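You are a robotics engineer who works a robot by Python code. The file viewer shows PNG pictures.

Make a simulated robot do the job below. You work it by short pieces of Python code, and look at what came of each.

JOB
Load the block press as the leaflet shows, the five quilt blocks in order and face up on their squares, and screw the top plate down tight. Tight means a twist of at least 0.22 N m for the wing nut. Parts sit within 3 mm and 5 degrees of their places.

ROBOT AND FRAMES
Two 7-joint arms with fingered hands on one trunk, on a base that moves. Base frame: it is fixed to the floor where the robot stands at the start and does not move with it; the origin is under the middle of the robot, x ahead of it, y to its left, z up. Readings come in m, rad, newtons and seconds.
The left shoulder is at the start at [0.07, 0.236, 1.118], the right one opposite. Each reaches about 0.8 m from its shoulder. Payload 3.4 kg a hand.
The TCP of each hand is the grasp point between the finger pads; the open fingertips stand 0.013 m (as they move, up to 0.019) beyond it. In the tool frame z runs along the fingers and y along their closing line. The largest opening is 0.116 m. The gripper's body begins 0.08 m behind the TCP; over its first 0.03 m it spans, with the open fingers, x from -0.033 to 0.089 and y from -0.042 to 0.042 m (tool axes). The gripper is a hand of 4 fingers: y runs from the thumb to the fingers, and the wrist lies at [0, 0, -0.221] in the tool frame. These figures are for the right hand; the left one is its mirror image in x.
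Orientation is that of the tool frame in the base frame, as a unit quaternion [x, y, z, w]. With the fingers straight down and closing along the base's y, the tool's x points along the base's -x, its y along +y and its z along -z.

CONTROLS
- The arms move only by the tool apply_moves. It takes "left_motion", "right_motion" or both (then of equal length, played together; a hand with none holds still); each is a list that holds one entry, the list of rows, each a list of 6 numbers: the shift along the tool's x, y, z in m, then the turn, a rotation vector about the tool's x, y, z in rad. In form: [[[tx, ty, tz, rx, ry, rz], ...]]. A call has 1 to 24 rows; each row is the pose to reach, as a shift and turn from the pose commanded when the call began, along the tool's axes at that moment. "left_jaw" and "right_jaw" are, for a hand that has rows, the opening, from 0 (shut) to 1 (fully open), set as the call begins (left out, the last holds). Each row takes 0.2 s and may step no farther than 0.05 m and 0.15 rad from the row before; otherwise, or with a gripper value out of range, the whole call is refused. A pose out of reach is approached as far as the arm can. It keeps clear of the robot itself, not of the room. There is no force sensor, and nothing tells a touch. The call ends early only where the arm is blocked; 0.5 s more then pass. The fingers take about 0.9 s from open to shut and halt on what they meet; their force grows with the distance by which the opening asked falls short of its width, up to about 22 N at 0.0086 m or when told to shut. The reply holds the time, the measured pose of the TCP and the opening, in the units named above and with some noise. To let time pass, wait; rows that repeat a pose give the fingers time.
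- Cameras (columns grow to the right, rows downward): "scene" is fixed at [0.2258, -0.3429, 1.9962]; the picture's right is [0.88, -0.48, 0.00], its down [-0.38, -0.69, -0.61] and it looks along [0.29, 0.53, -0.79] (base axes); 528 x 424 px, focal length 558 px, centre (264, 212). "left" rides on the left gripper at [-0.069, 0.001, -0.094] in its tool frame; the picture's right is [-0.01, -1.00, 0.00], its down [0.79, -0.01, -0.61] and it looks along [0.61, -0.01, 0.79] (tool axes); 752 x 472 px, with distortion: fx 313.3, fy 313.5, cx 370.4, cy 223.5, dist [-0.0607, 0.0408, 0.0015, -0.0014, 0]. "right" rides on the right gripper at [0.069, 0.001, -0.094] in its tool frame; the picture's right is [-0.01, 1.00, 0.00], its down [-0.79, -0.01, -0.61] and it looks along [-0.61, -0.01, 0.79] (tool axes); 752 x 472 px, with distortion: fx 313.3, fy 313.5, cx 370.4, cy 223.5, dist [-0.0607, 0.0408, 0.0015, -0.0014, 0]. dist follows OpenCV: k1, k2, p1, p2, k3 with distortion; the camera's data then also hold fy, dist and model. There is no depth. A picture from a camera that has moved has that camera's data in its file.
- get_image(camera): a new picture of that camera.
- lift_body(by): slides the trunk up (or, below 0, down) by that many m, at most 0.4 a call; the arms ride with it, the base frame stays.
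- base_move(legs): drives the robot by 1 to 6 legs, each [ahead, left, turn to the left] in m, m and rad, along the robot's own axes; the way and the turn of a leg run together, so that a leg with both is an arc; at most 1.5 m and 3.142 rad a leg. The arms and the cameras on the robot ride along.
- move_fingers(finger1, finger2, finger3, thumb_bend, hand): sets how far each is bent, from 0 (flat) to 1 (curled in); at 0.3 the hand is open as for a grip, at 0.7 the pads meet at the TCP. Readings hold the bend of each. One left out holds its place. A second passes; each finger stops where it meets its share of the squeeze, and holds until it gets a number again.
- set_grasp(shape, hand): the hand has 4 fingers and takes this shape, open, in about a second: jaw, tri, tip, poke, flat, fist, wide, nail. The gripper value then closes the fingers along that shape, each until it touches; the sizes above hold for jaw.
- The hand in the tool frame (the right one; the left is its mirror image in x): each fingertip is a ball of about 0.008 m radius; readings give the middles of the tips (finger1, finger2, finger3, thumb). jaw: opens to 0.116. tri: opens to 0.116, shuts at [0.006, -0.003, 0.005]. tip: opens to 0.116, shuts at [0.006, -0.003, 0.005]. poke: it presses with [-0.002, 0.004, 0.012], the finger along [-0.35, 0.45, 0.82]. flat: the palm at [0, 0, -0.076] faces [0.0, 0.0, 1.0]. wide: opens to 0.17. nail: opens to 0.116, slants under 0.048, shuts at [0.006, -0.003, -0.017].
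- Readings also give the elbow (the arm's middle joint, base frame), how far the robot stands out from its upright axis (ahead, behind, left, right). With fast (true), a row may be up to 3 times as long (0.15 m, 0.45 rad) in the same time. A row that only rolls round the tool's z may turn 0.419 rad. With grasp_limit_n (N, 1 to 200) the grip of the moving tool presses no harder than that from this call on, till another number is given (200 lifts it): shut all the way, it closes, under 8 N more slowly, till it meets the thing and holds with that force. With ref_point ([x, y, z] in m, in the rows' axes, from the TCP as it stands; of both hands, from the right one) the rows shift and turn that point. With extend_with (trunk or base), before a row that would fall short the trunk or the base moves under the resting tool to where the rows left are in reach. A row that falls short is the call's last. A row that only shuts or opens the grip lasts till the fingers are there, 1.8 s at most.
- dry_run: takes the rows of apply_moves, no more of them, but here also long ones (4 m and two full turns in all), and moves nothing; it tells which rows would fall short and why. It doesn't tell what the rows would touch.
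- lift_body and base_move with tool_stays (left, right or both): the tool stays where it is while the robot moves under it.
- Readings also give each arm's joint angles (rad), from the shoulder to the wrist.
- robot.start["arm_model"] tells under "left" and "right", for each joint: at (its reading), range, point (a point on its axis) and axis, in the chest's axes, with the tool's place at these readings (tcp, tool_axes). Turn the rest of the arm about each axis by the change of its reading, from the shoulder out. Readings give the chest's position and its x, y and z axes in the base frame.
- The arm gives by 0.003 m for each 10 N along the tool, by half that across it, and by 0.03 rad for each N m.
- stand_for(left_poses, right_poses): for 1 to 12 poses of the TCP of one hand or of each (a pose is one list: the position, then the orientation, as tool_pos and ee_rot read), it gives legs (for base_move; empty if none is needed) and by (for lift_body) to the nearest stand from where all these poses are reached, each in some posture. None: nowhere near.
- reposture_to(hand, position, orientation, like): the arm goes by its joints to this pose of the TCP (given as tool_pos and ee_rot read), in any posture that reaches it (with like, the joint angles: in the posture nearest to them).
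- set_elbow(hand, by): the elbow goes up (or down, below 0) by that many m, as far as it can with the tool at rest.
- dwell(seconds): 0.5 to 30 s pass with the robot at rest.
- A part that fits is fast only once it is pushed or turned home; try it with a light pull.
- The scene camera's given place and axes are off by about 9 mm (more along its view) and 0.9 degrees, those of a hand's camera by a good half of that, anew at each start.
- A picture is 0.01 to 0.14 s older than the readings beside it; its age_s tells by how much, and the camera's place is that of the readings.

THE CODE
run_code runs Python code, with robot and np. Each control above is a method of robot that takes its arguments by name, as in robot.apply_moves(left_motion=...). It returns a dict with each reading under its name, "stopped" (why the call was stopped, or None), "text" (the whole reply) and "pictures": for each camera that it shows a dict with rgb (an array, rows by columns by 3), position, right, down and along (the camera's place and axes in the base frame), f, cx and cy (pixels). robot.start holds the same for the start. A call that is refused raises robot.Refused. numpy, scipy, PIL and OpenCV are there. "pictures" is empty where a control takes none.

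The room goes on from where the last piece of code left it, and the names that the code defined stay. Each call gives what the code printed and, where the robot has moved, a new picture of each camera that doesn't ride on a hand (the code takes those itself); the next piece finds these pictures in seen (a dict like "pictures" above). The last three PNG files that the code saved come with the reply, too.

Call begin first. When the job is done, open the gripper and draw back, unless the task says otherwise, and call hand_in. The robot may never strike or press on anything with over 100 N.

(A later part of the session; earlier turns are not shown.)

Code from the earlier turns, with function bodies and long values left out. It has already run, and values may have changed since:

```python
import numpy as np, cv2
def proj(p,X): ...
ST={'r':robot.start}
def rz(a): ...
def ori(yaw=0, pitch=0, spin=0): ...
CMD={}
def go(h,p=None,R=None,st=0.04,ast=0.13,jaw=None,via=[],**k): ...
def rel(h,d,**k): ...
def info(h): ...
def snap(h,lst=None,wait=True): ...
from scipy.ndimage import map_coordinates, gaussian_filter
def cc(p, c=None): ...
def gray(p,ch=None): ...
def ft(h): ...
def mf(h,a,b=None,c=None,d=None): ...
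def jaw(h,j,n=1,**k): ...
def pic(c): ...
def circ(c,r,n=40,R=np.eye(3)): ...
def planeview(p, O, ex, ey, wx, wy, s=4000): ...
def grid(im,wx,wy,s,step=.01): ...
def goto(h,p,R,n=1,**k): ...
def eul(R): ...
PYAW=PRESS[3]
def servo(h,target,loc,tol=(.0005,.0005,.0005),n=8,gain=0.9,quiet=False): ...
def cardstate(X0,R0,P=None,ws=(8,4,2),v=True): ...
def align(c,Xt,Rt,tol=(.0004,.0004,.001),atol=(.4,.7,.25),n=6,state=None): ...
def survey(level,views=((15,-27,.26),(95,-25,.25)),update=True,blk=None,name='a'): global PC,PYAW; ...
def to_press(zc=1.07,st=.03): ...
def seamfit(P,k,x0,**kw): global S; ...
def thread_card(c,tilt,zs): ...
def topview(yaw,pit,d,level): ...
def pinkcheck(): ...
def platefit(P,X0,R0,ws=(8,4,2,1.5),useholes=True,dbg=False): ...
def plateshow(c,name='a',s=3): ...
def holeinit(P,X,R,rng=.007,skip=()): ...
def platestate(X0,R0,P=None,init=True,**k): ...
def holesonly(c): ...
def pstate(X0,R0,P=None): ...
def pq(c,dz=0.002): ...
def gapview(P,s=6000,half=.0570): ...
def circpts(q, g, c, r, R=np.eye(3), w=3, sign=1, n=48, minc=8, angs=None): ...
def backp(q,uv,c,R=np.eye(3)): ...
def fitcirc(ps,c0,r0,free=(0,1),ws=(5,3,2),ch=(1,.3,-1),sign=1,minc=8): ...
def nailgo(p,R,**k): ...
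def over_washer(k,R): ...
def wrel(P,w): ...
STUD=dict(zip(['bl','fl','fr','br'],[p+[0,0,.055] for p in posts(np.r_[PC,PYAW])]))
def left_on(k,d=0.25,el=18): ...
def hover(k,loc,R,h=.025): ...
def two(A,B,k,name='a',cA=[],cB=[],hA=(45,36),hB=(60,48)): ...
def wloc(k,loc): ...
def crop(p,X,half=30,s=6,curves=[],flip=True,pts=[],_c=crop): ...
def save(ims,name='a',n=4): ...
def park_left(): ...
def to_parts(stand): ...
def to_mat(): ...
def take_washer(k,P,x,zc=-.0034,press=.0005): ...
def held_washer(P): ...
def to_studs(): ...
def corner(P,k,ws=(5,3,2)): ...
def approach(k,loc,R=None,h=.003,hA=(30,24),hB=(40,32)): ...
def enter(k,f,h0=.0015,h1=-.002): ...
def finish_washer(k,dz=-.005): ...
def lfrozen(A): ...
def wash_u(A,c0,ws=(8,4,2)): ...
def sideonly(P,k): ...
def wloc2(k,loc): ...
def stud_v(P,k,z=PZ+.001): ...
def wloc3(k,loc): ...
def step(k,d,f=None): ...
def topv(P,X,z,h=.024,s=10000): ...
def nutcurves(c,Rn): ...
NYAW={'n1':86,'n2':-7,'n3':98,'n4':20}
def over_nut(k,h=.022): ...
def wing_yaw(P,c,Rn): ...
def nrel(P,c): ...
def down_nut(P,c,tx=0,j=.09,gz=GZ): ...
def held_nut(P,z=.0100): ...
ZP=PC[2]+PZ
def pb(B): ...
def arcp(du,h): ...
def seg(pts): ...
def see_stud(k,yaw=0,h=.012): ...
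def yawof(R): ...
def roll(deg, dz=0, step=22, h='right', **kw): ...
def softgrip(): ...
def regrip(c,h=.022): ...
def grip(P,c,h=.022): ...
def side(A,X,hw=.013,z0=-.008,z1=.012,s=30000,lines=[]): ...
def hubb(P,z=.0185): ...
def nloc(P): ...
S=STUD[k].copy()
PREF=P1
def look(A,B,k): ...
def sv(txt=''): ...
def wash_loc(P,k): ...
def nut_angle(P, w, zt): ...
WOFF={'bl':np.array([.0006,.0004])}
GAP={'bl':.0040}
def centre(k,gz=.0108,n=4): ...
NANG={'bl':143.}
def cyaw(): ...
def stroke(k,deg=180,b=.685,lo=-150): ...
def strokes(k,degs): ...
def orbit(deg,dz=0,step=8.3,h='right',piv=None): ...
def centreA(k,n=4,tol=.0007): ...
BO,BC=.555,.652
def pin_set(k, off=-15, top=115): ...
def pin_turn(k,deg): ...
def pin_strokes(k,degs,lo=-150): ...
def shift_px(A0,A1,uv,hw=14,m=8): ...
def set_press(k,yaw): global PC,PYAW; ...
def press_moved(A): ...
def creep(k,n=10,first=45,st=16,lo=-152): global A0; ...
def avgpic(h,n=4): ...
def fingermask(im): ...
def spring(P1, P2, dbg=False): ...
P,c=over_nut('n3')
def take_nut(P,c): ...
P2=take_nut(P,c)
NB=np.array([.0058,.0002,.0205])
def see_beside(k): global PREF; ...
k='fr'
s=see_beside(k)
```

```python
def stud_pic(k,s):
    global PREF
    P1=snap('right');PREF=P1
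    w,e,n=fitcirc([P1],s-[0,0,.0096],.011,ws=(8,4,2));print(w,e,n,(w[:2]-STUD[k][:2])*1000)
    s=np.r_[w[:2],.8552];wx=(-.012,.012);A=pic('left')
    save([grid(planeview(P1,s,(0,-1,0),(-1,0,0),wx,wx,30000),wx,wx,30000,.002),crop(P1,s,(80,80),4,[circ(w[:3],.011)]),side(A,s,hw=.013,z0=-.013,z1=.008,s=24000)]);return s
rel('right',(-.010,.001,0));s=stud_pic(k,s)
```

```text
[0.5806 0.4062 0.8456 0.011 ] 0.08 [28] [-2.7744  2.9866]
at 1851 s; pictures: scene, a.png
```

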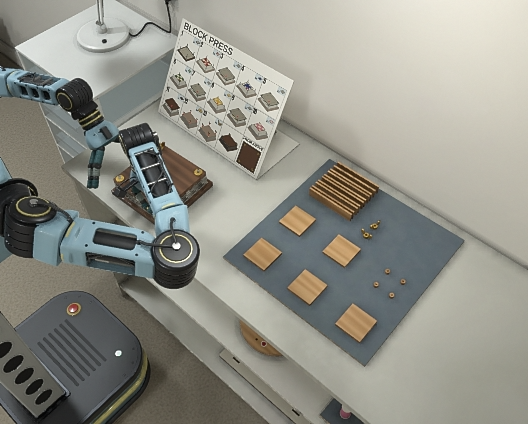

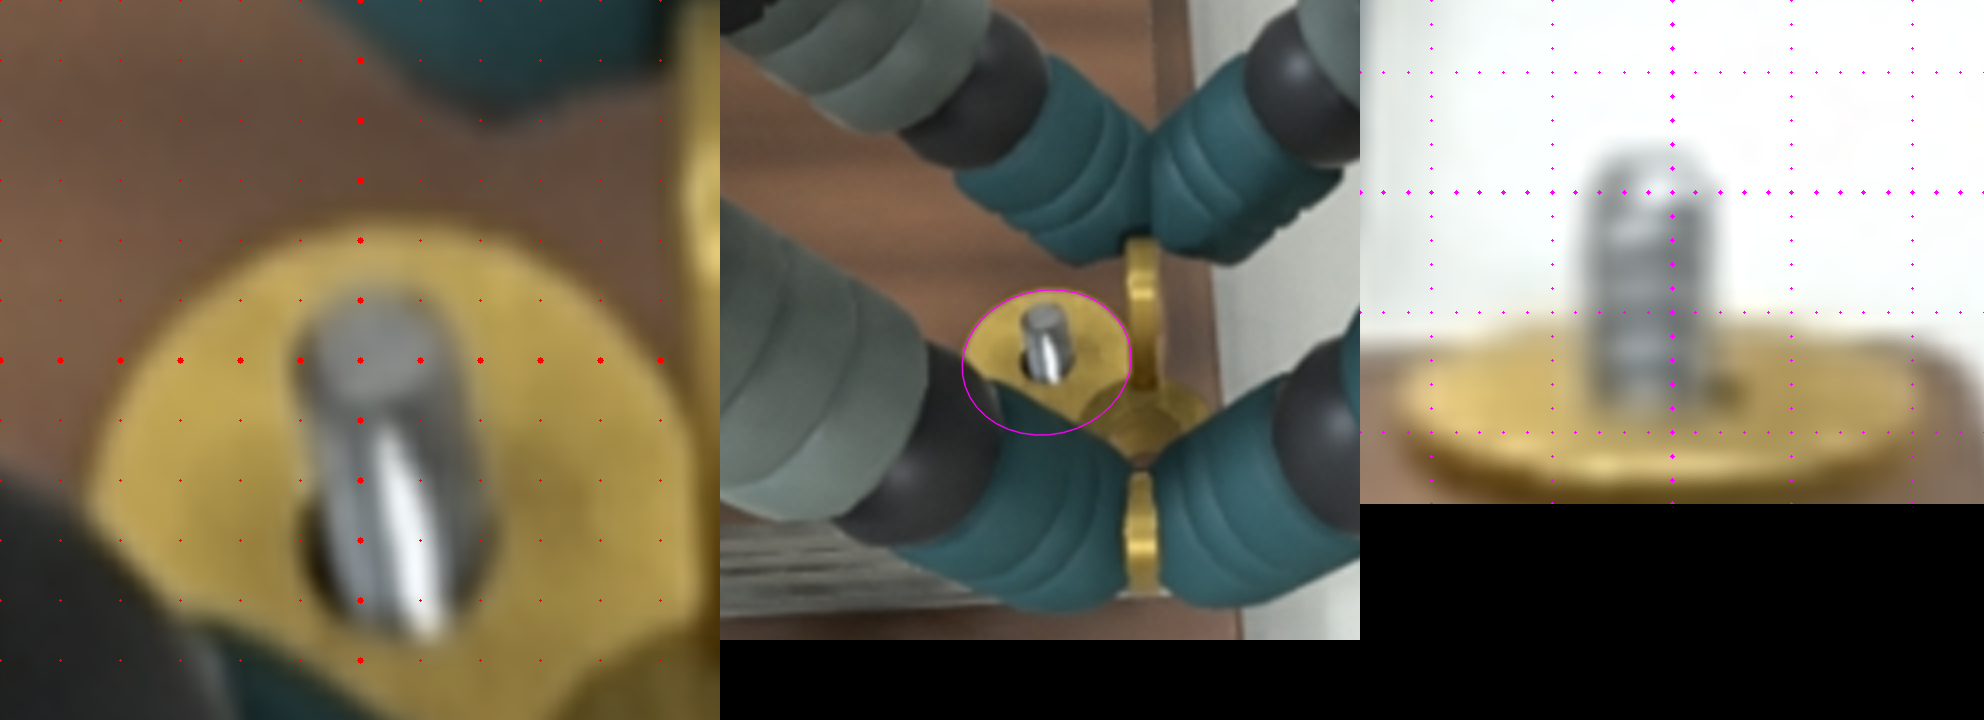

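```python
def edge_v(P,k):
    # v of the plate's side edge, a little ahead of (front) or beside (back) the stud
    sg=1 if k[1]=='l' else -1;us=np.arange(.022,.034,.001) if k[0]=='f' else np.arange(.002,.008,.001);vs=np.arange(.011,.019,.0001)
    q=cc(P);g=np.log(gray(P)+5);pr=0
    for u in us:
        X=np.r_[STUD[k][:2],ZP]+np.c_[u+0*vs,sg*vs,0*vs]@rz(PYAW).T;uv=proj(q,X);pr=pr+map_coordinates(g,[uv[:,1],uv[:,0]],order=1)
    d=np.abs(np.gradient(gaussian_filter(pr,3)));return sg*vs[np.argmax(d)]
def over_stud(k,tip):
    global S
    WOFF[k]=np.array(tip)/1000;STUD[k]=np.r_[s[:2]+WOFF[k],.8552];S=STUD[k].copy();R=ori(0)
    p=S+[0,0,.003]-R@NB;go('right',p+[0,0,.004],R,st=.01,via=[((p[0],p[1],CMD['right'][0][2]),R)]);goto('right',p,R)
    B,d=servo('right',(0,0,.003),nloc,tol=(.0006,.0004,.0008),n=4,gain=.8);return look2(k,B)
def look2(k,B=None):
    B=snap('right') if B is None else B;A=pic('left');wx=(-.024,.024);wy=(-.04,.012);z=STUD[k]-[0,0,.012]
    print('pos',(nloc(B)*1000).round(2),'edge now/ref',edge_v(B,k)*1000,edge_v(PREF,k)*1000)
    save([side(A,STUD[k],z0=-.012,z1=.014,s=26000)]+[grid(planeview(p,z,(0,-1,0),(-1,0,0),wx,wy,13000),wx,wy,13000,.005) for p in(B,PREF)]);return A,B
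STUD[k]=s.copy();bl=STUD['bl'].copy();PYAW=np.degrees(np.arctan2(*(bl-s)[1::-1]))-45;print(PYAW,np.linalg.norm(bl-s));set_press('fr',PYAW)
A,B=over_stud(k,(.4,-.4))
```

```text
2.4070736001528203 0.21162767861401138
servo 0 [0.22 0.25 0.41]
pos [-0.22 -0.25  2.59] edge now/ref -18.299999999999955 -14.399999999999979
at 1854 s; pictures: scene, a.png
```

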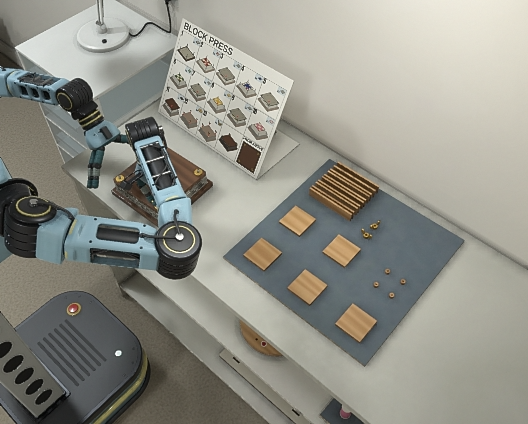

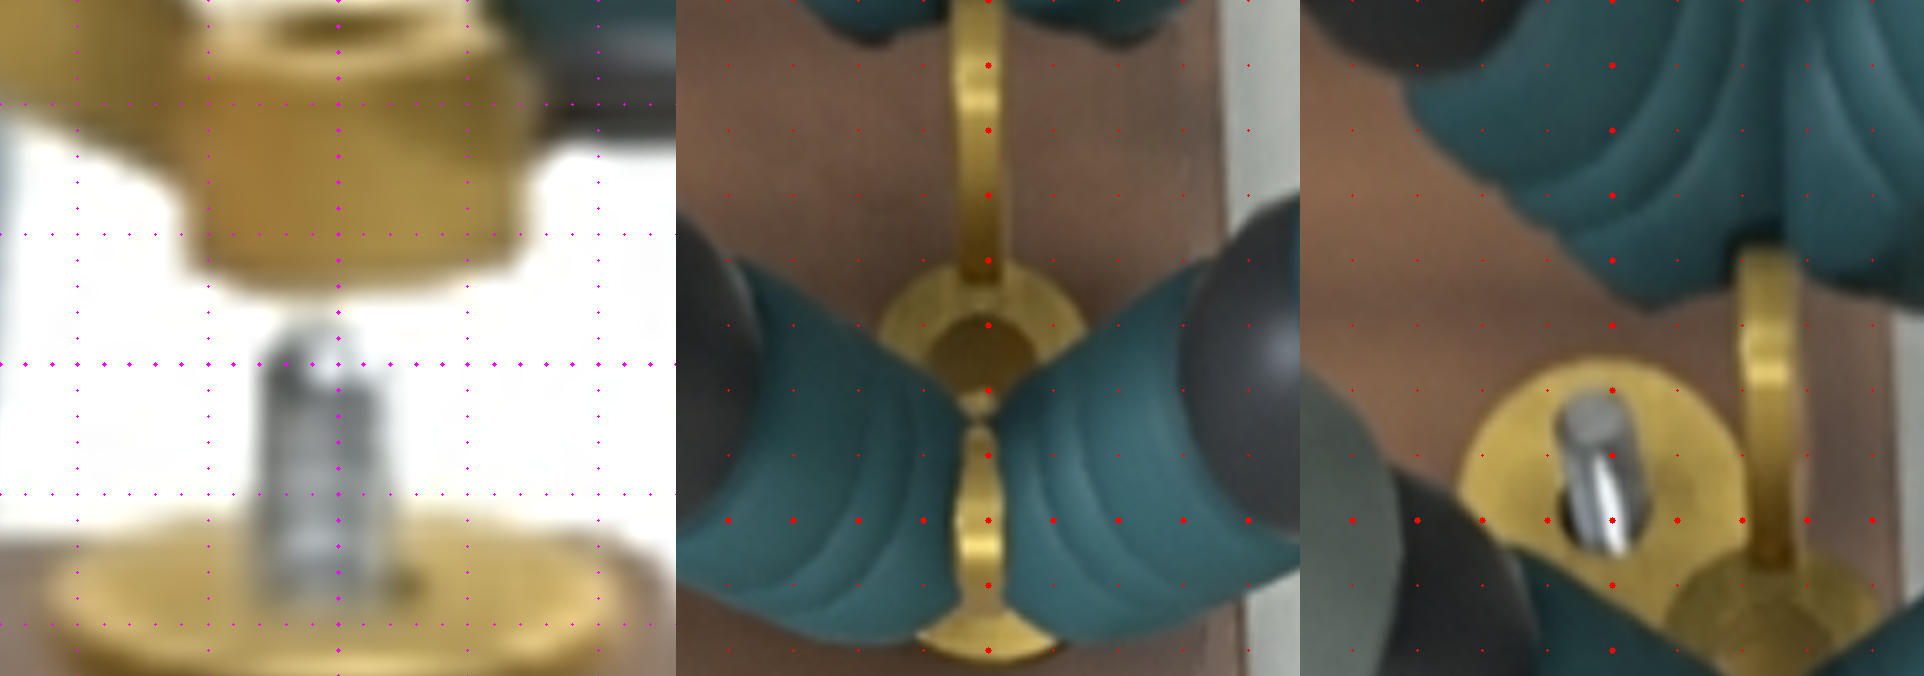

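```python
rel('right',(.0013,-.0007,-.001),check=False);A,B=look2(k)
```

```text
pos [ 0.58 -0.19  2.04] edge now/ref -16.399999999999967 -14.399999999999979
at 1855 s; pictures: scene, a.png
```

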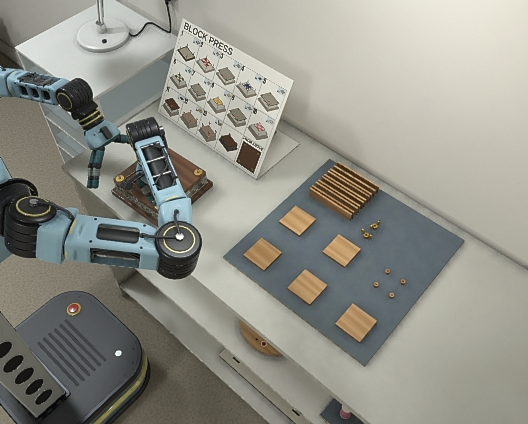

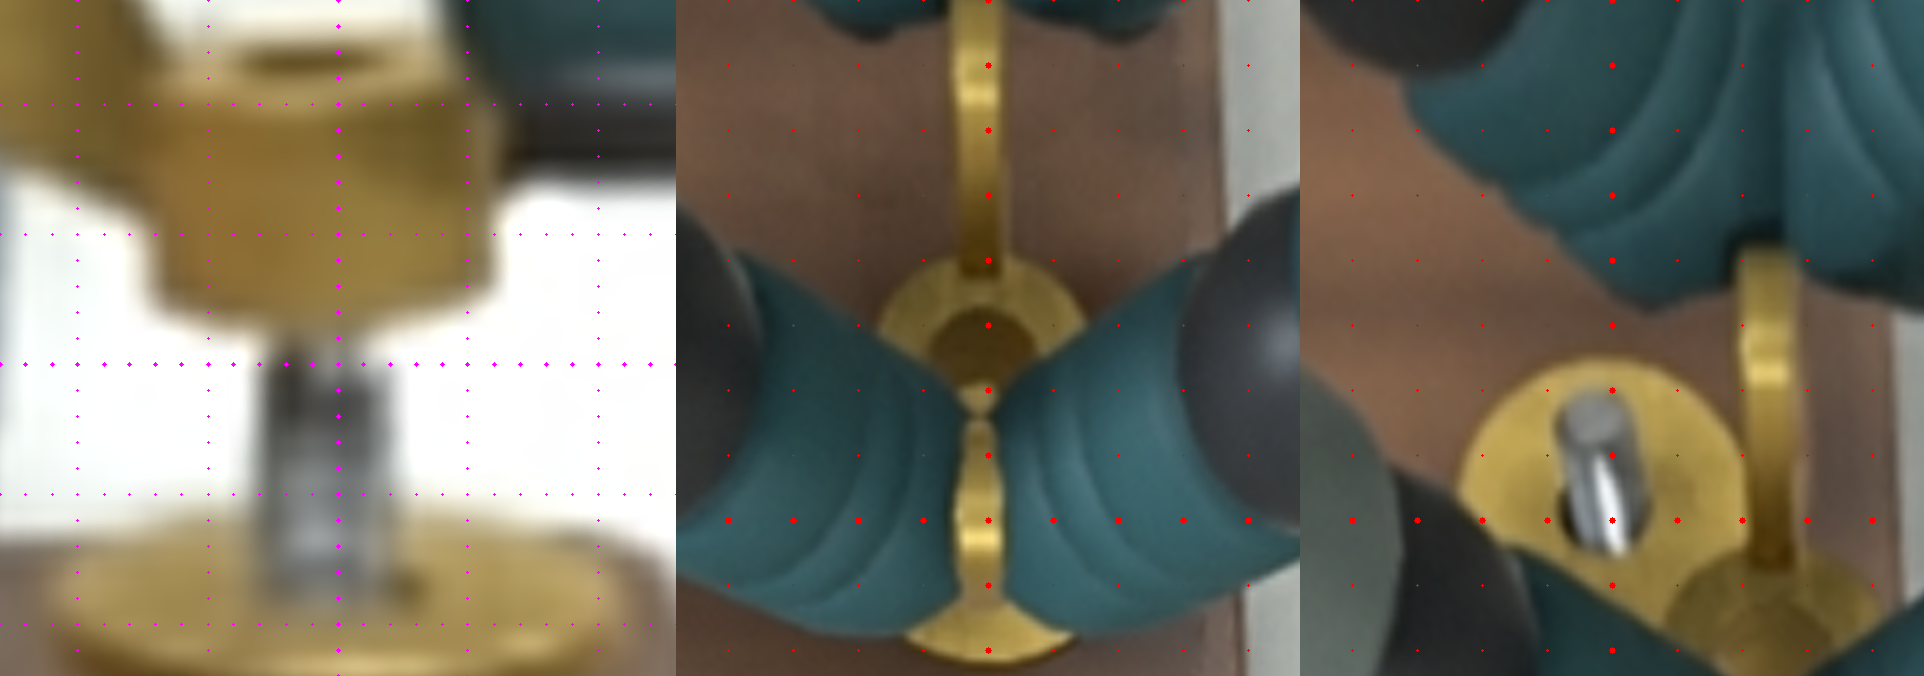

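```python
rel('right',(0,-.0005,-.001),check=False);A,B=look2(k)
```

```text
pos [ 1.57 -0.83  1.41] edge now/ref -16.29999999999997 -14.399999999999979
at 1856 s; pictures: scene, a.png
```

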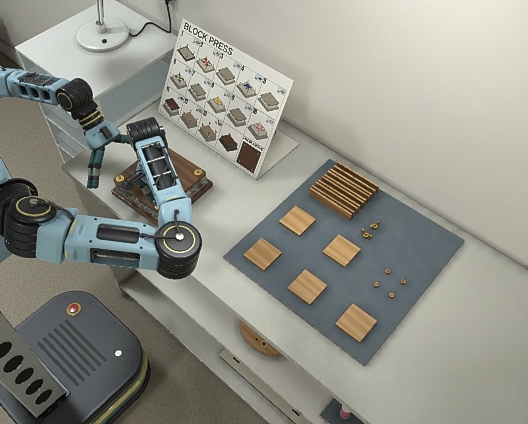

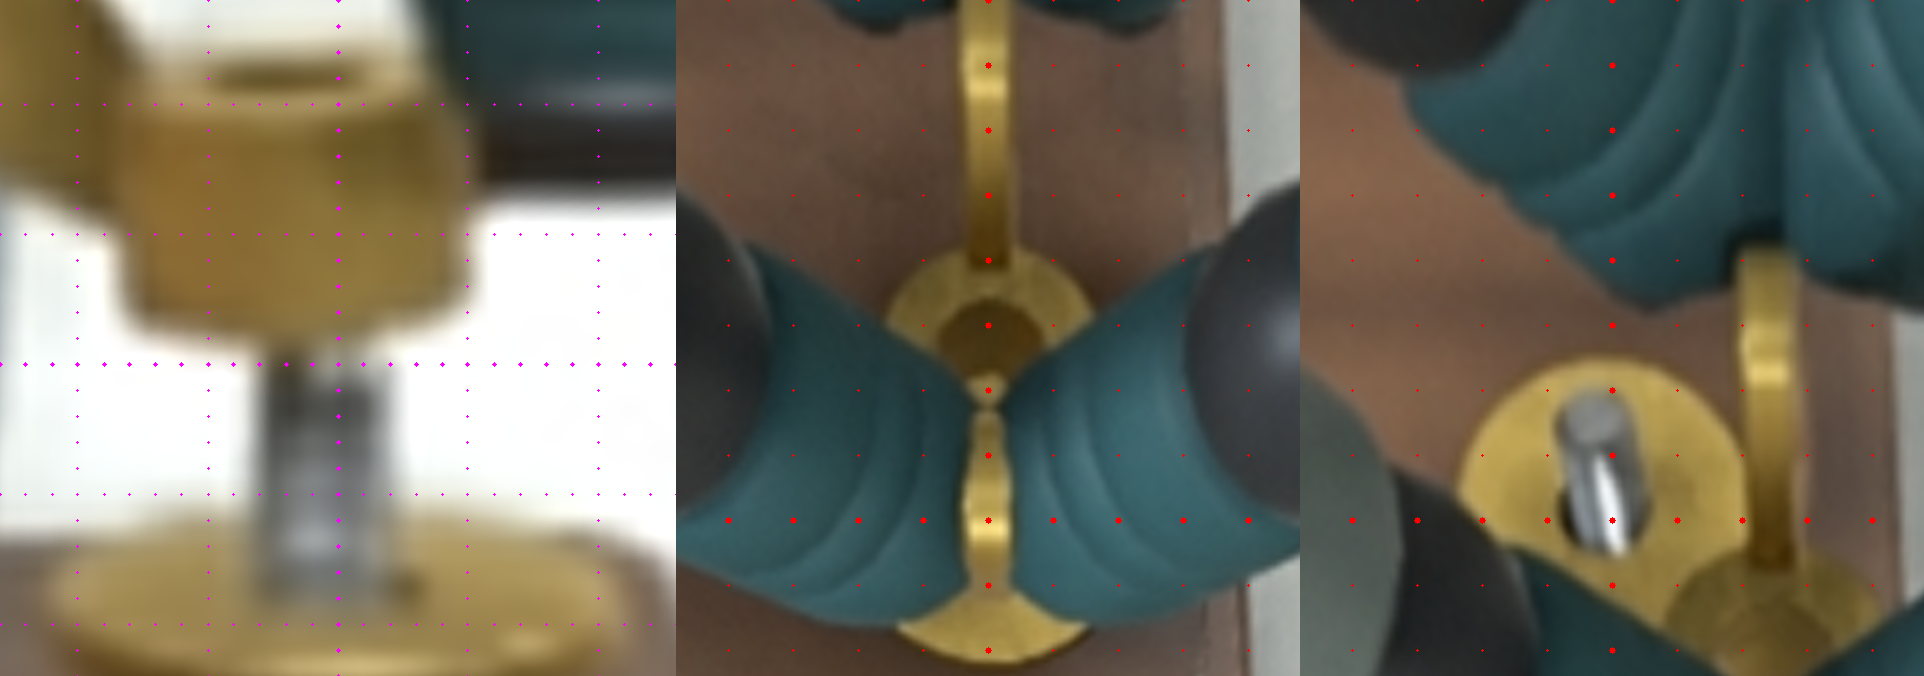

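```python
ims=[]
rel('right',(-.0009,0,-.0003),check=False);sv()
rel('right',(0,0,-.0015),check=False);sv()
rel('right',(0,0,-.0012),check=False);A,B=sv()
ims.append(crop(B,hubb(B,.012),(45,45),5));save(ims)
```

```text
pos [ 1.87 -1.01  0.42] cmd z 0.7 yaw 0.0
 pos [ 0.68 -1.4  -1.49] cmd z -0.8 yaw 0.0
 pos [-0.47 -0.94 -2.14] cmd z -2.0 yaw 0.0
at 1859 s; pictures: scene, a.png
```

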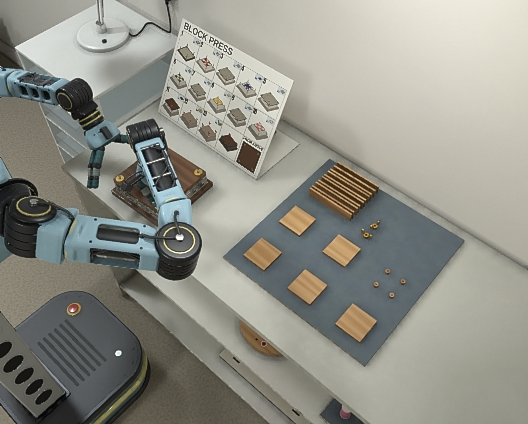

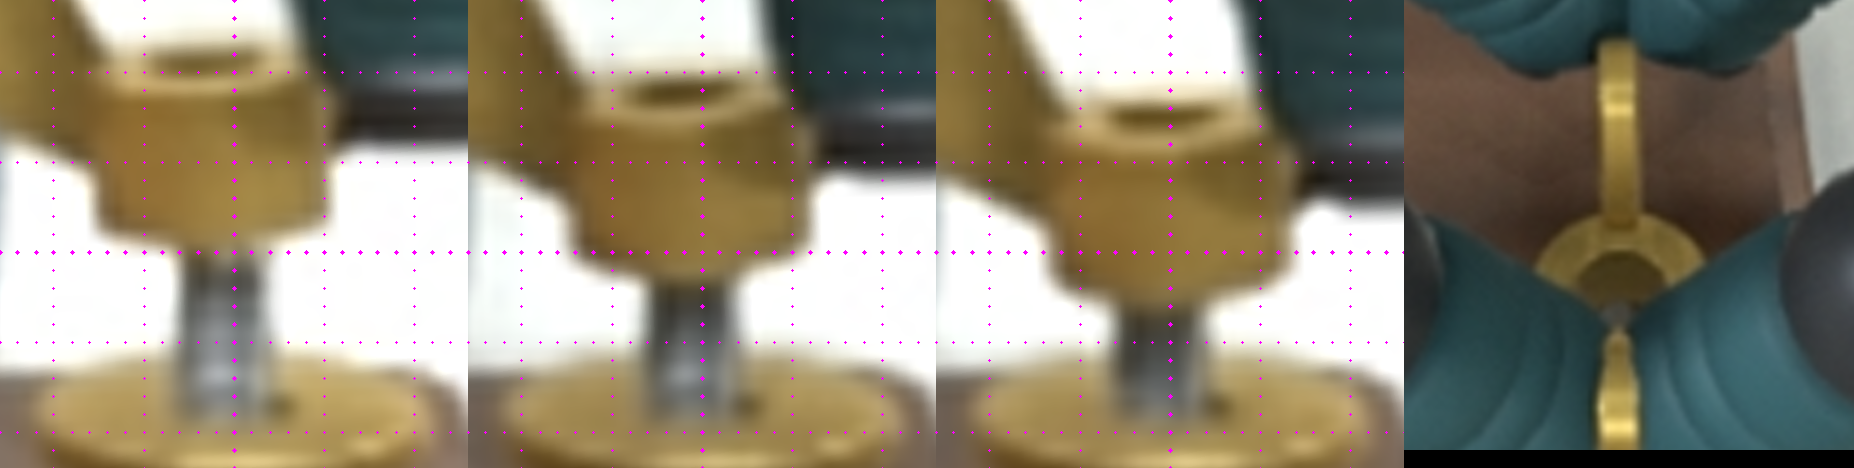

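```python
ims=[]
rel('right',(.0005,0,-.0012),check=False);sv()
rel('right',(0,0,-.001),check=False);sv()
rel('right',(0,0,-.0008),check=False);A,B=sv();ft('right')
ims.append(crop(B,hubb(B,.012),(45,45),5));save(ims)
```

```text
pos [ 1.38 -0.38 -3.54] cmd z -3.2 yaw 0.0
 pos [ 0.4  -0.08 -5.46] cmd z -4.2 yaw 0.1
 pos [ 0.39 -0.12 -5.46] cmd z -5.0 yaw 0.1
jaw gap 0.0 bend [0.71, 0.71, 0.71, 0.7] [[19.6, 7.7, 3.8], [-19.5, 4.5, 3.4], [-18.8, -5.6, 4.0], [18.2, -7.6, 4.2]]
at 1861 s; pictures: scene, a.png
```

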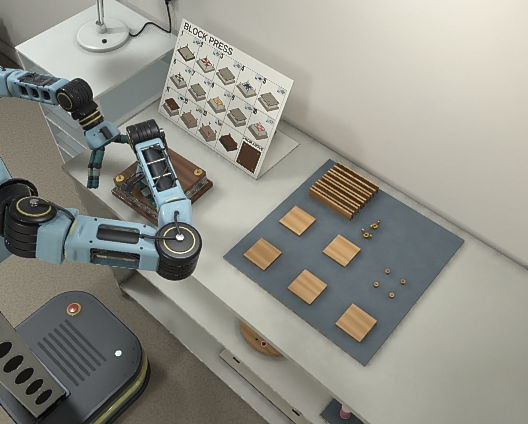

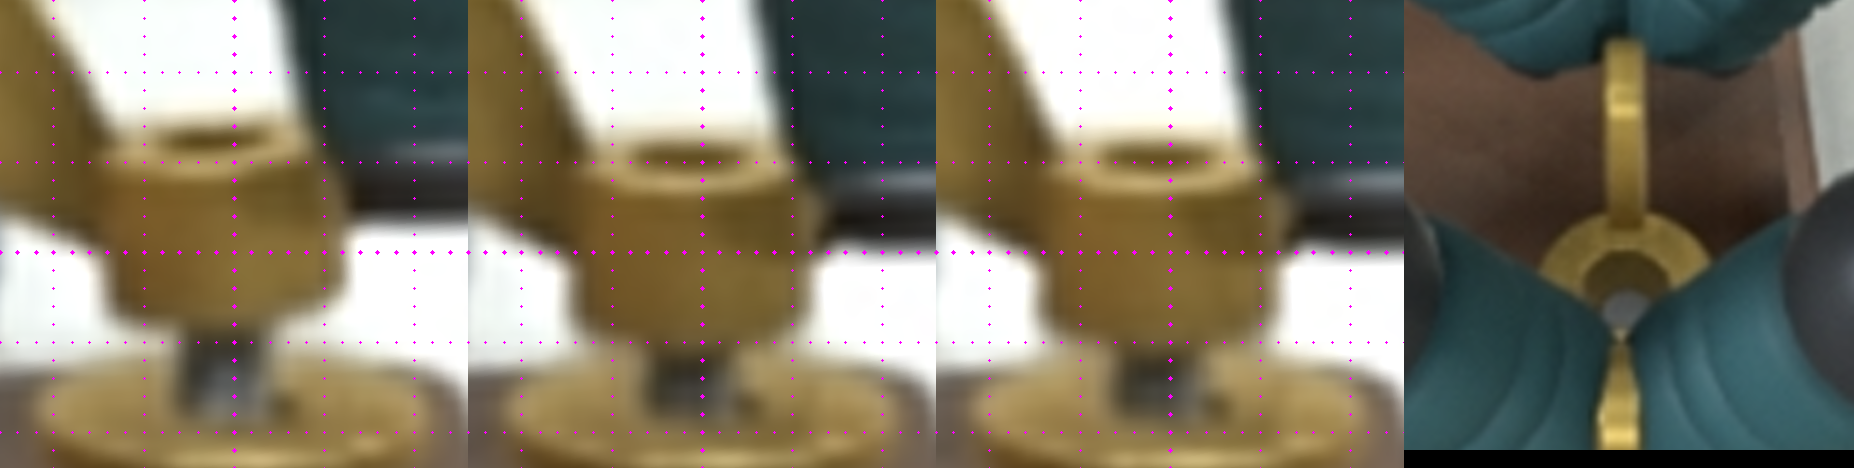

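```python
PGZ=.0095
def start_run(k):
    jaw('right',.12,grasp_limit_n=200);mf('right',BO);GAP[k]=.0053;NANG[k]=0.
    rel('right',CMD['right'][1]@[-.013,0,0],st=.005,check=False)
def pin_strokes(k,degs,lo=-145):
    ims=[];ims2=[]
    try:
        for dg in degs:
            pin_set(k);A,B=pin_turn(k,min(dg,cyaw()-lo));ims.append(side(A,STUD[k],z0=-.013,z1=.008,s=14000));ims2.append(crop(B,B['tool'][0]+B['tool'][1]@[.019,0,.008],(60,60),3))
            if (NANG[k]-cyaw()+30)%180-30>61: print('resists');break
    finally:
        if ims: save(ims+ims2,'a',len(ims))
start_run(k);pin_strokes(k,[205]*5);info('right')
```

```text
set: stud [580.4 405.7] d [ 0.6 -0.2  0.2] yaw -26 da 26 slip -1
  turn 119 nut -86 lag 58.0 yaw err 0.02 pos err [0.2 1.8 0.1] f1 [18.9 16.3  5.5] th [ 16.5 -15.    5.9] gap 5.06
set: stud [580.  405.1] d [ 0.3 -0.5 -0.6] yaw 69 da 25 slip 1
  turn 205 nut -174 lag 55.9 yaw err 0.09 pos err [ 0.3  1.9 -0.1] f1 [19.1 15.9  3.4] th [ 18.5 -14.5   3.6] gap 4.58
set: stud [580.8 406.3] d [0.1 0.3 0.5] yaw 77 da 24 slip 2
  turn 205 nut -180 lag 49.8 yaw err 0.31 pos err [-0.2  1.6  0.2] f1 [19.3 12.9  5.5] th [ 21.  -13.2   3.7] gap 4.08
set: stud [580.  406.1] d [ 0.3  0.2 -0.1] yaw 78 da 24 slip 1
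  turn 205 nut -180 lag 50.3 yaw err 0.04 pos err [ 0.3  0.3 -0.3] f1 [18.6 13.   4.7] th [ 20.  -14.4   4.4] gap 3.59
set: stud [580.7 406. ] d [-0.2 -0.  -0.9] yaw 79 da 24 slip 1
  turn 205 nut -175 lag 54.7 yaw err 0.26 pos err [-0.1  1.4  0.6] f1 [18.9 13.5  5.6] th [ 18.  -12.6   0.8] gap 3.1
right pos [0.5699 0.3885 0.8677] err [0.7864 0.3806 0.2978] roterr [0.   0.   0.27] gap 0.0124 q [1.004, 1.014, -1.1, 2.227, 1.323, -1.728, 1.742] elb [0.41  0.13  1.049] chest 1.126
at 1947 s; pictures: scene, a.png
```

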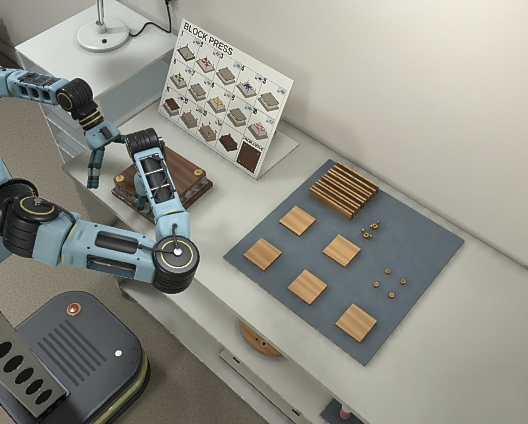

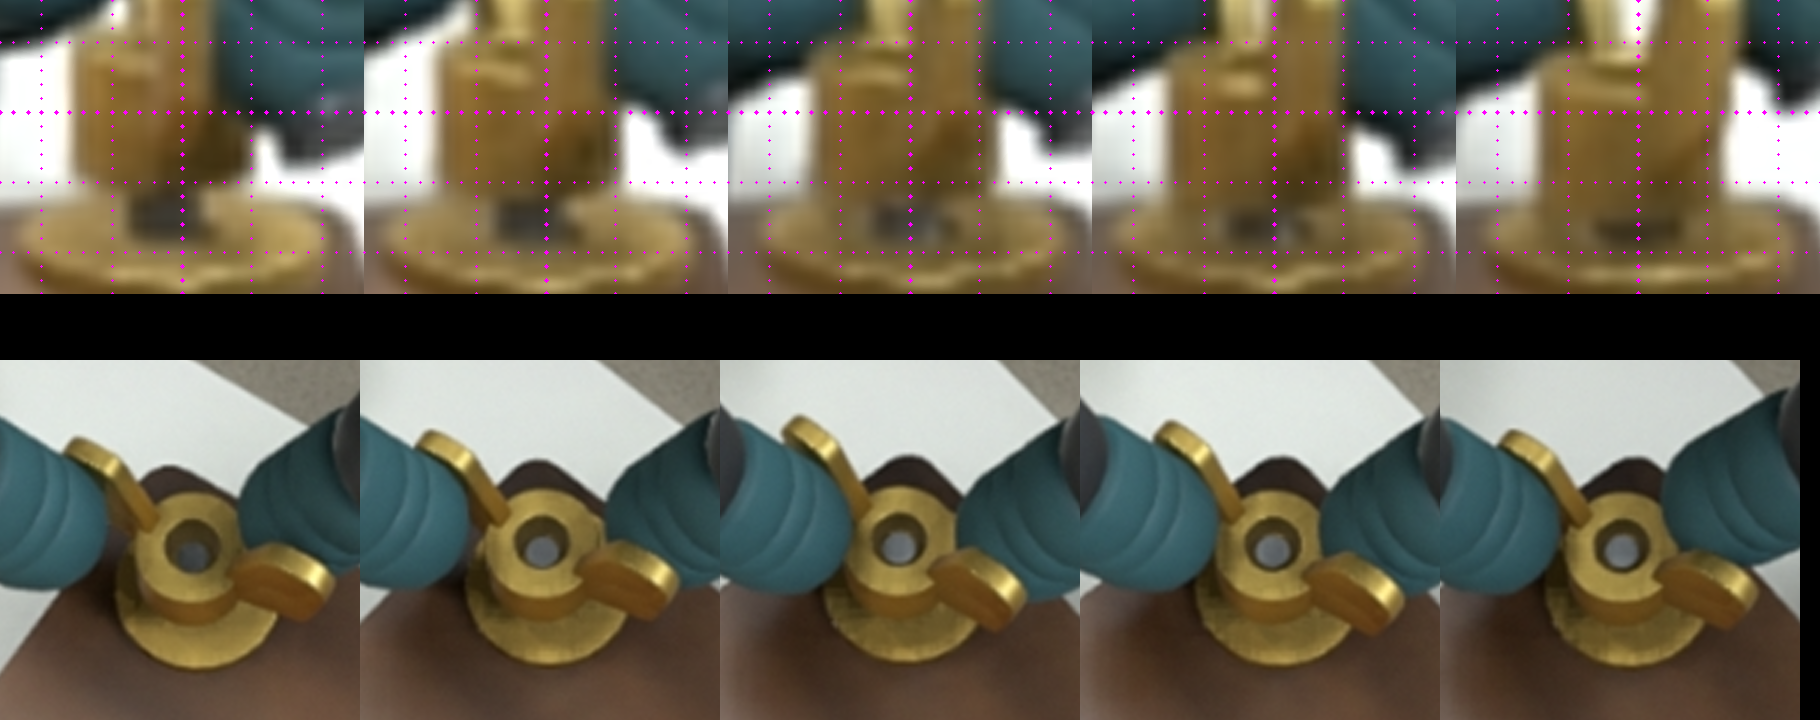

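```python
pin_strokes(k,[205]*3);pin_strokes(k,[205]*3);info('right')
```

```text
set: stud [580.8 405.3] d [-0.3 -0.4 -0.9] yaw 83 da 24 slip -1
  turn 205 nut -175 lag 55.0 yaw err 0.27 pos err [ 0.8  1.1 -0.9] f1 [18.7 15.2  4.3] th [ 18.  -15.8   5.2] gap 2.61
set: stud [580.2 406.3] d [-0.6 -0.3  0.3] yaw 90 da 24 slip 2
  turn 205 nut -174 lag 56.3 yaw err -0.01 pos err [-1.2  1.7 -0.3] f1 [19.5 15.3  4.1] th [ 17.8 -13.9   5.9] gap 2.14
set: stud [580.1 405.4] d [-0.1  0.6  0.6] yaw 97 da 26 slip 1
  turn 205 nut -176 lag 54.1 yaw err -0.08 pos err [-0.4  2.2  0. ] f1 [18.8 14.3  6.2] th [ 18.2 -16.6   5.4] gap 1.65
set: stud [579.7 405.5] d [ 0.5  0.3 -0.6] yaw 102 da 25 slip 1
  turn 205 nut -176 lag 53.9 yaw err 0.04 pos err [-0.3  1.  -0.4] f1 [18.7 14.5  6.3] th [ 19.  -15.3   3.9] gap 1.16
set: stud [580.9 406.4] d [-0.   0.4  0.7] yaw 107 da 25 slip 1
  turn 205 nut -177 lag 52.7 yaw err 0.26 pos err [-0.2  0.8 -0.5] f1 [18.8 15.4  4.2] th [ 18.6 -16.    5.4] gap 0.67
set: stud [579.7 405.3] d [ 0.2 -0.  -0.3] yaw 110 da 25 slip 0
  turn 205 nut -170 lag 60.2 yaw err 0.1 pos err [-0.3  1.7 -1.1] f1 [19.3 16.9  3.9] th [ 16.9 -14.4   5.6] gap 0.2
right pos [0.5792 0.3862 0.8642] err [ 0.1265  1.2444 -0.7869] roterr [0.19 0.12 0.05] gap 0.0176 q [1.047, 1.019, -1.147, 2.187, 1.333, -1.693, 1.178] elb [0.414 0.131 1.056] chest 1.127
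at 2047 s; pictures: scene, a.png
```

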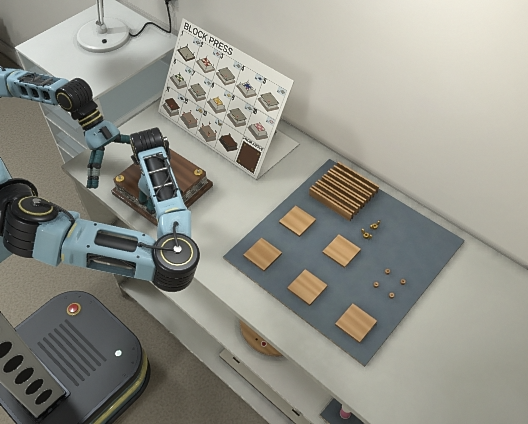

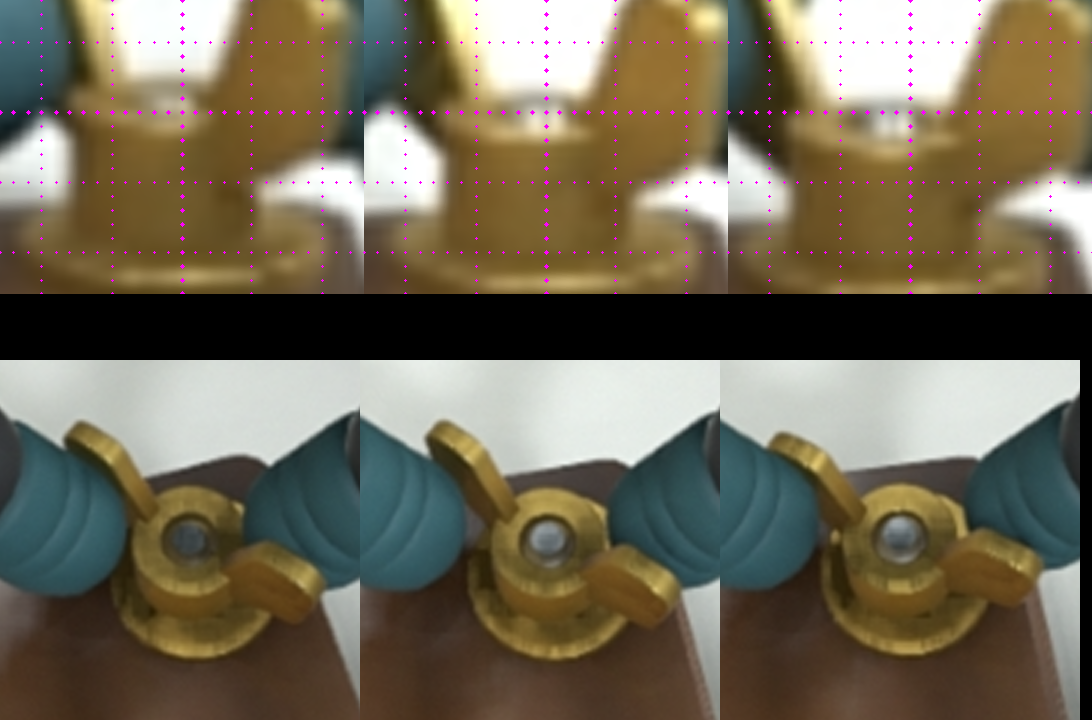

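```python
def unload(n=4):
    L1=avgpic('right',n);q1=np.array(ST['r']['right_joint angles']);mf('right',BO);L2=avgpic('right',n);q2=np.array(ST['r']['right_joint angles'])
    dy=(L1['yaw']-L2['yaw']+180)%360-180;print('spring-back %.3f deg = %.3f Nm'%(dy,np.radians(dy)/.03),'dq',((q2-q1)*1000).round(0),'dp',((L2['tool'][0]-L1['tool'][0])*1000).round(1));return L1,L2
L1,L2=unload()
def leave():
    rel('right',(0,0,.04),st=.01);roll(-cyaw());jaw('right',.12,grasp_limit_n=200)
leave();to_parts((0.20,-0.10,60))
NYAW['n1']=86
P,c=over_nut('n1');nrel(P,c)
save([crop(P,c+[0,0,.004],(130,110),4,nutcurves(c,rz(NYAW['n1'])))])
```

```text
spring-back 0.187 deg = 0.109 Nm dq [ 0.  0.  0.  0. -2.  0.  4.] dp [-0.3  0.8  0.7]
base [ 0.204 -0.083 60.443]
right pos [ 0.8806 -0.0984  0.9196] err [ 0.6429  1.5661 -0.4   ] roterr [-0.36 -0.05 -0.08] gap 0.0136 q [1.035, 1.866, -1.121, 1.625, 1.712, -1.499, -0.723] elb [ 0.656 -0.302  1.162] chest 1.122
[ 0.8917 -0.0362  0.795   0.003 ] 0.43 [48] [ 0.8918 -0.0359  0.795   0.0071] 0.07 [42]
right pos [ 0.8919 -0.0361  0.8279] err [ 0.5286  1.2314 -0.3   ] roterr [-0.16 -0.38  0.01] gap 0.0136 q [0.913, 1.611, -1.161, 1.489, 1.609, -1.321, -2.135] elb [ 0.691 -0.257  1.123] chest 1.122
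  hub in tool [-0.15 -0.22 33.03] by size [ 0.14 -0.23 32.48] 0.07 [42] wing yaw [ 0.36 -0.12] cmd-meas z 0.2
at 2078 s; pictures: scene, a.png
```

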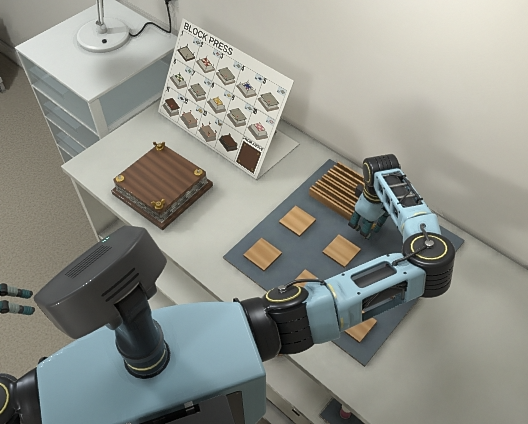

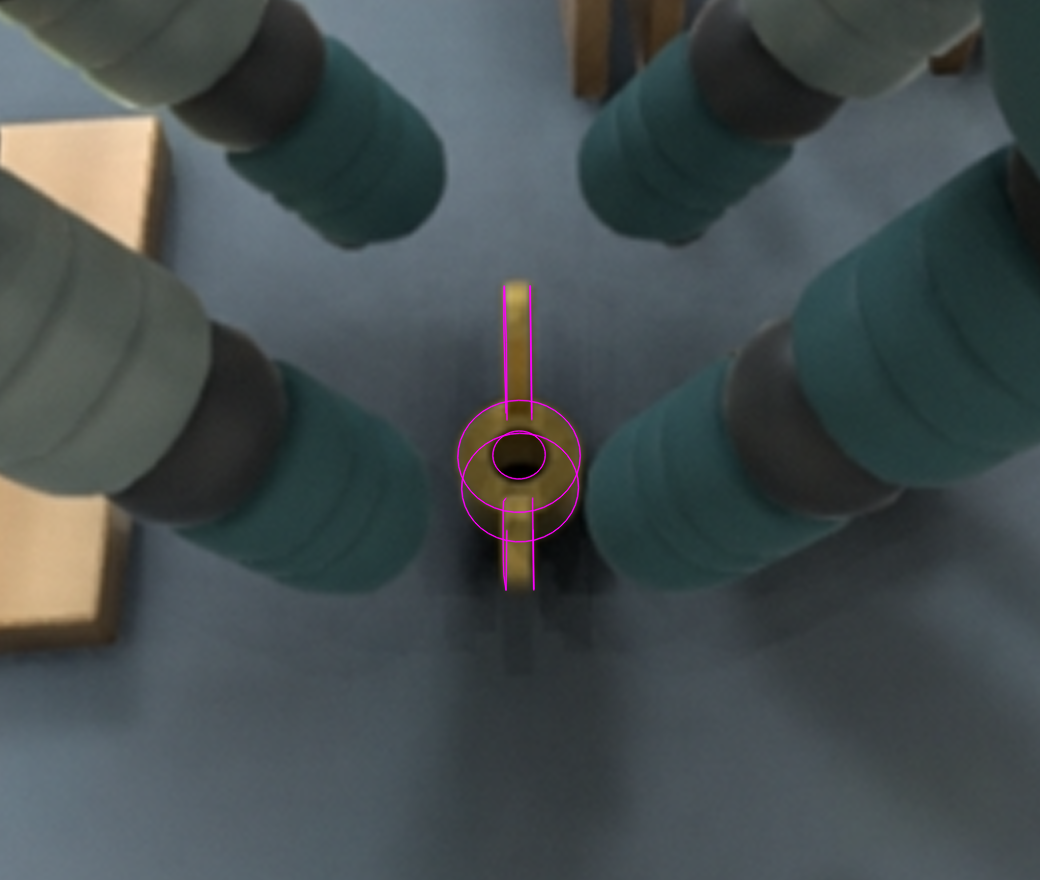

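```python
P2=take_nut(P,c)
```

```text
hub in tool [-0.15 -0.22 33.03] by size [ 0.14 -0.23 32.48] 0.07 [42] wing yaw [ 0.36 -0.12] cmd-meas z 0.2
  hub in tool [ 7.21  0.69 14.71] by size [ 7.8   0.66 13.71] 0.04 [38] wing yaw [ 2.29 -0.72] cmd-meas z 0.9
  hub in tool [ 6.28  0.1  11.88] by size [ 7.04  0.06 10.63] 0.05 [40] wing yaw [ 2.46 -0.77] cmd-meas z 1.2
  hub in tool [ 6.38  0.07 11.88] by size [ 7.34  0.02 10.27] 0.06 [42] wing yaw [ 2.48 -0.79] cmd-meas z 1.2
  hub in tool [ 4.65  0.19 12.13] by size [ 4.72  0.19 12.04] 0.05 [40] wing yaw [ 3.01 -0.88] cmd-meas z 1.0
  hub in tool [6.09 0.32 9.73] by size [6.79 0.29 8.61] 0.06 [40] wing yaw [ 2.76 -0.85] cmd-meas z 2.7
jaw gap 0.0102 bend [0.67, 0.67, 0.66, 0.66] [[19.5, 12.3, 4.2], [-20.1, 12.9, 4.9], [-19.1, -12.9, 5.9], [19.0, -12.7, 5.2]]
jaw gap 0.0002 bend [0.7, 0.71, 0.71, 0.71] [[18.4, 7.9, 4.2], [-19.4, 5.5, 4.0], [-19.5, -6.6, 4.2], [19.5, -7.2, 4.2]]
  hub in tool [5.88 0.29 9.68] by size [6.02 0.28 9.47] 0.05 [32] wing yaw [-1.22  0.17] cmd-meas z 2.7
jaw gap 0.0002 bend [0.7, 0.71, 0.71, 0.7] [[18.4, 7.9, 4.2], [-19.4, 5.5, 4.0], [-19.5, -6.6, 4.2], [19.5, -7.2, 4.2]]
  hub in tool [5.89 0.92 9.78] by size [ 5.56  0.93 10.43] 0.1 [11] wing yaw [-1.34 -0.44] cmd-meas z 2.6
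at 2087 s; pictures: scene, a.png
```

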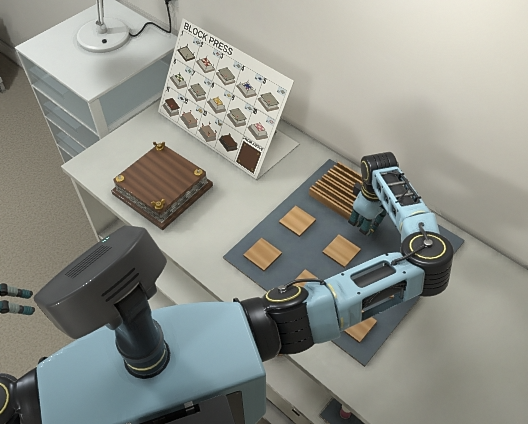

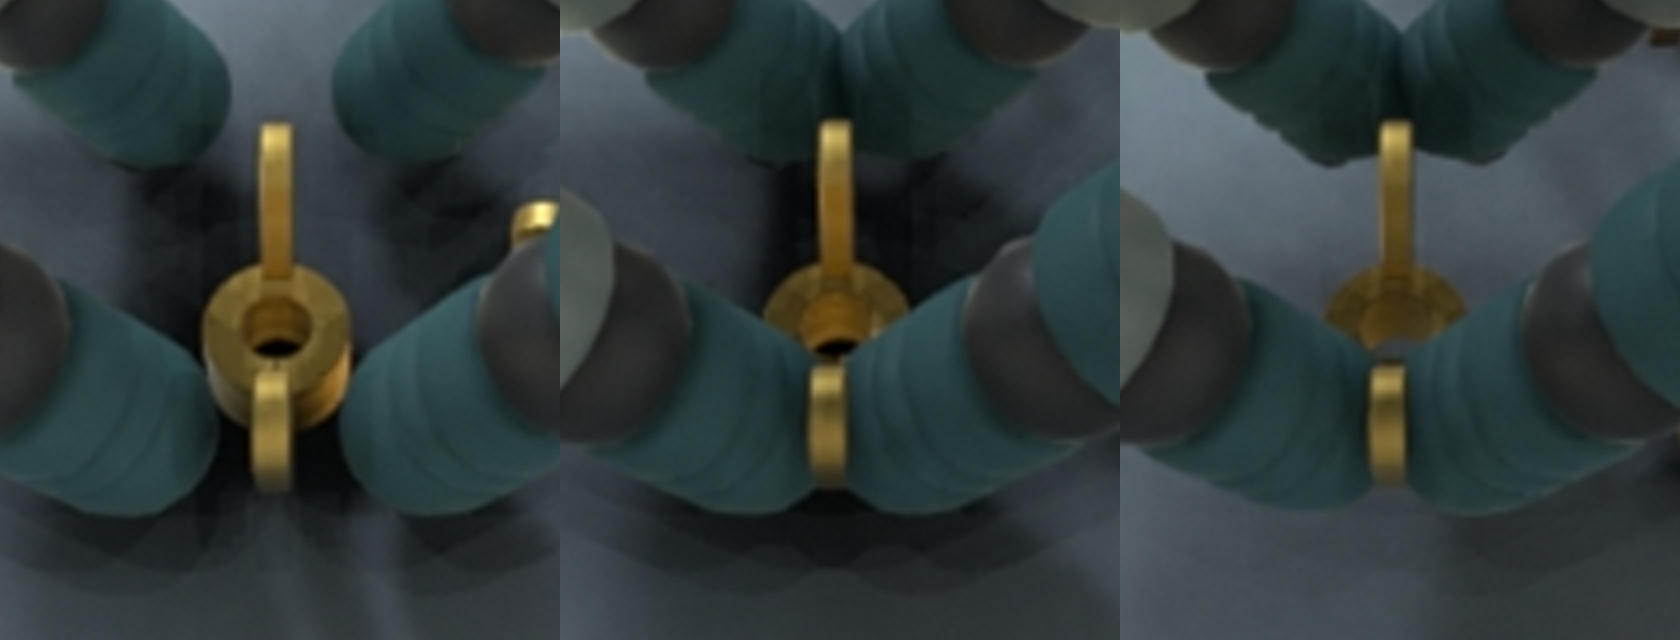

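```python
NB=np.array([.0063,.0005,.0180])
to_studs()
def see_beside(k):
    R=ori(0);p=STUD[k]+[0,0,.012]-R@NB+[-.028,-.0125,0]
    go('right',p+[0,0,.04],R,st=.03);left_on(k,d=.25,el=14);goto('right',p,R,st=.015);P1=snap('right')
    w,e,n=fitcirc([P1],STUD[k]-[0,0,.0096],.011,ws=(12,8,4,2));return stud_pic(k,np.r_[w[:2],.8552])
set_press('fr',PYAW);k='br';s=see_beside(k)
```

```text
base [0.189 0.573 1.257]
jaw gap 0.0002 bend [0.7, 0.71, 0.71, 0.7] [[18.4, 7.9, 4.2], [-19.4, 5.5, 4.0], [-19.5, -6.6, 4.2], [19.5, -7.2, 4.2]]
left pos [0.7277 0.5413 0.8891] err [-2.7224 -0.4265  1.1715] roterr [-0.1   0.03 -0.09] gap 0.1693 q [1.199, 0.342, -1.197, 1.3, 1.623, -1.203, -2.36] elb [0.504 0.888 1.035] chest 1.125
[0.7311 0.4117 0.8456 0.011 ] 0.07 [30] [1.6111 0.1106]
at 2108 s; pictures: scene, a.png
```

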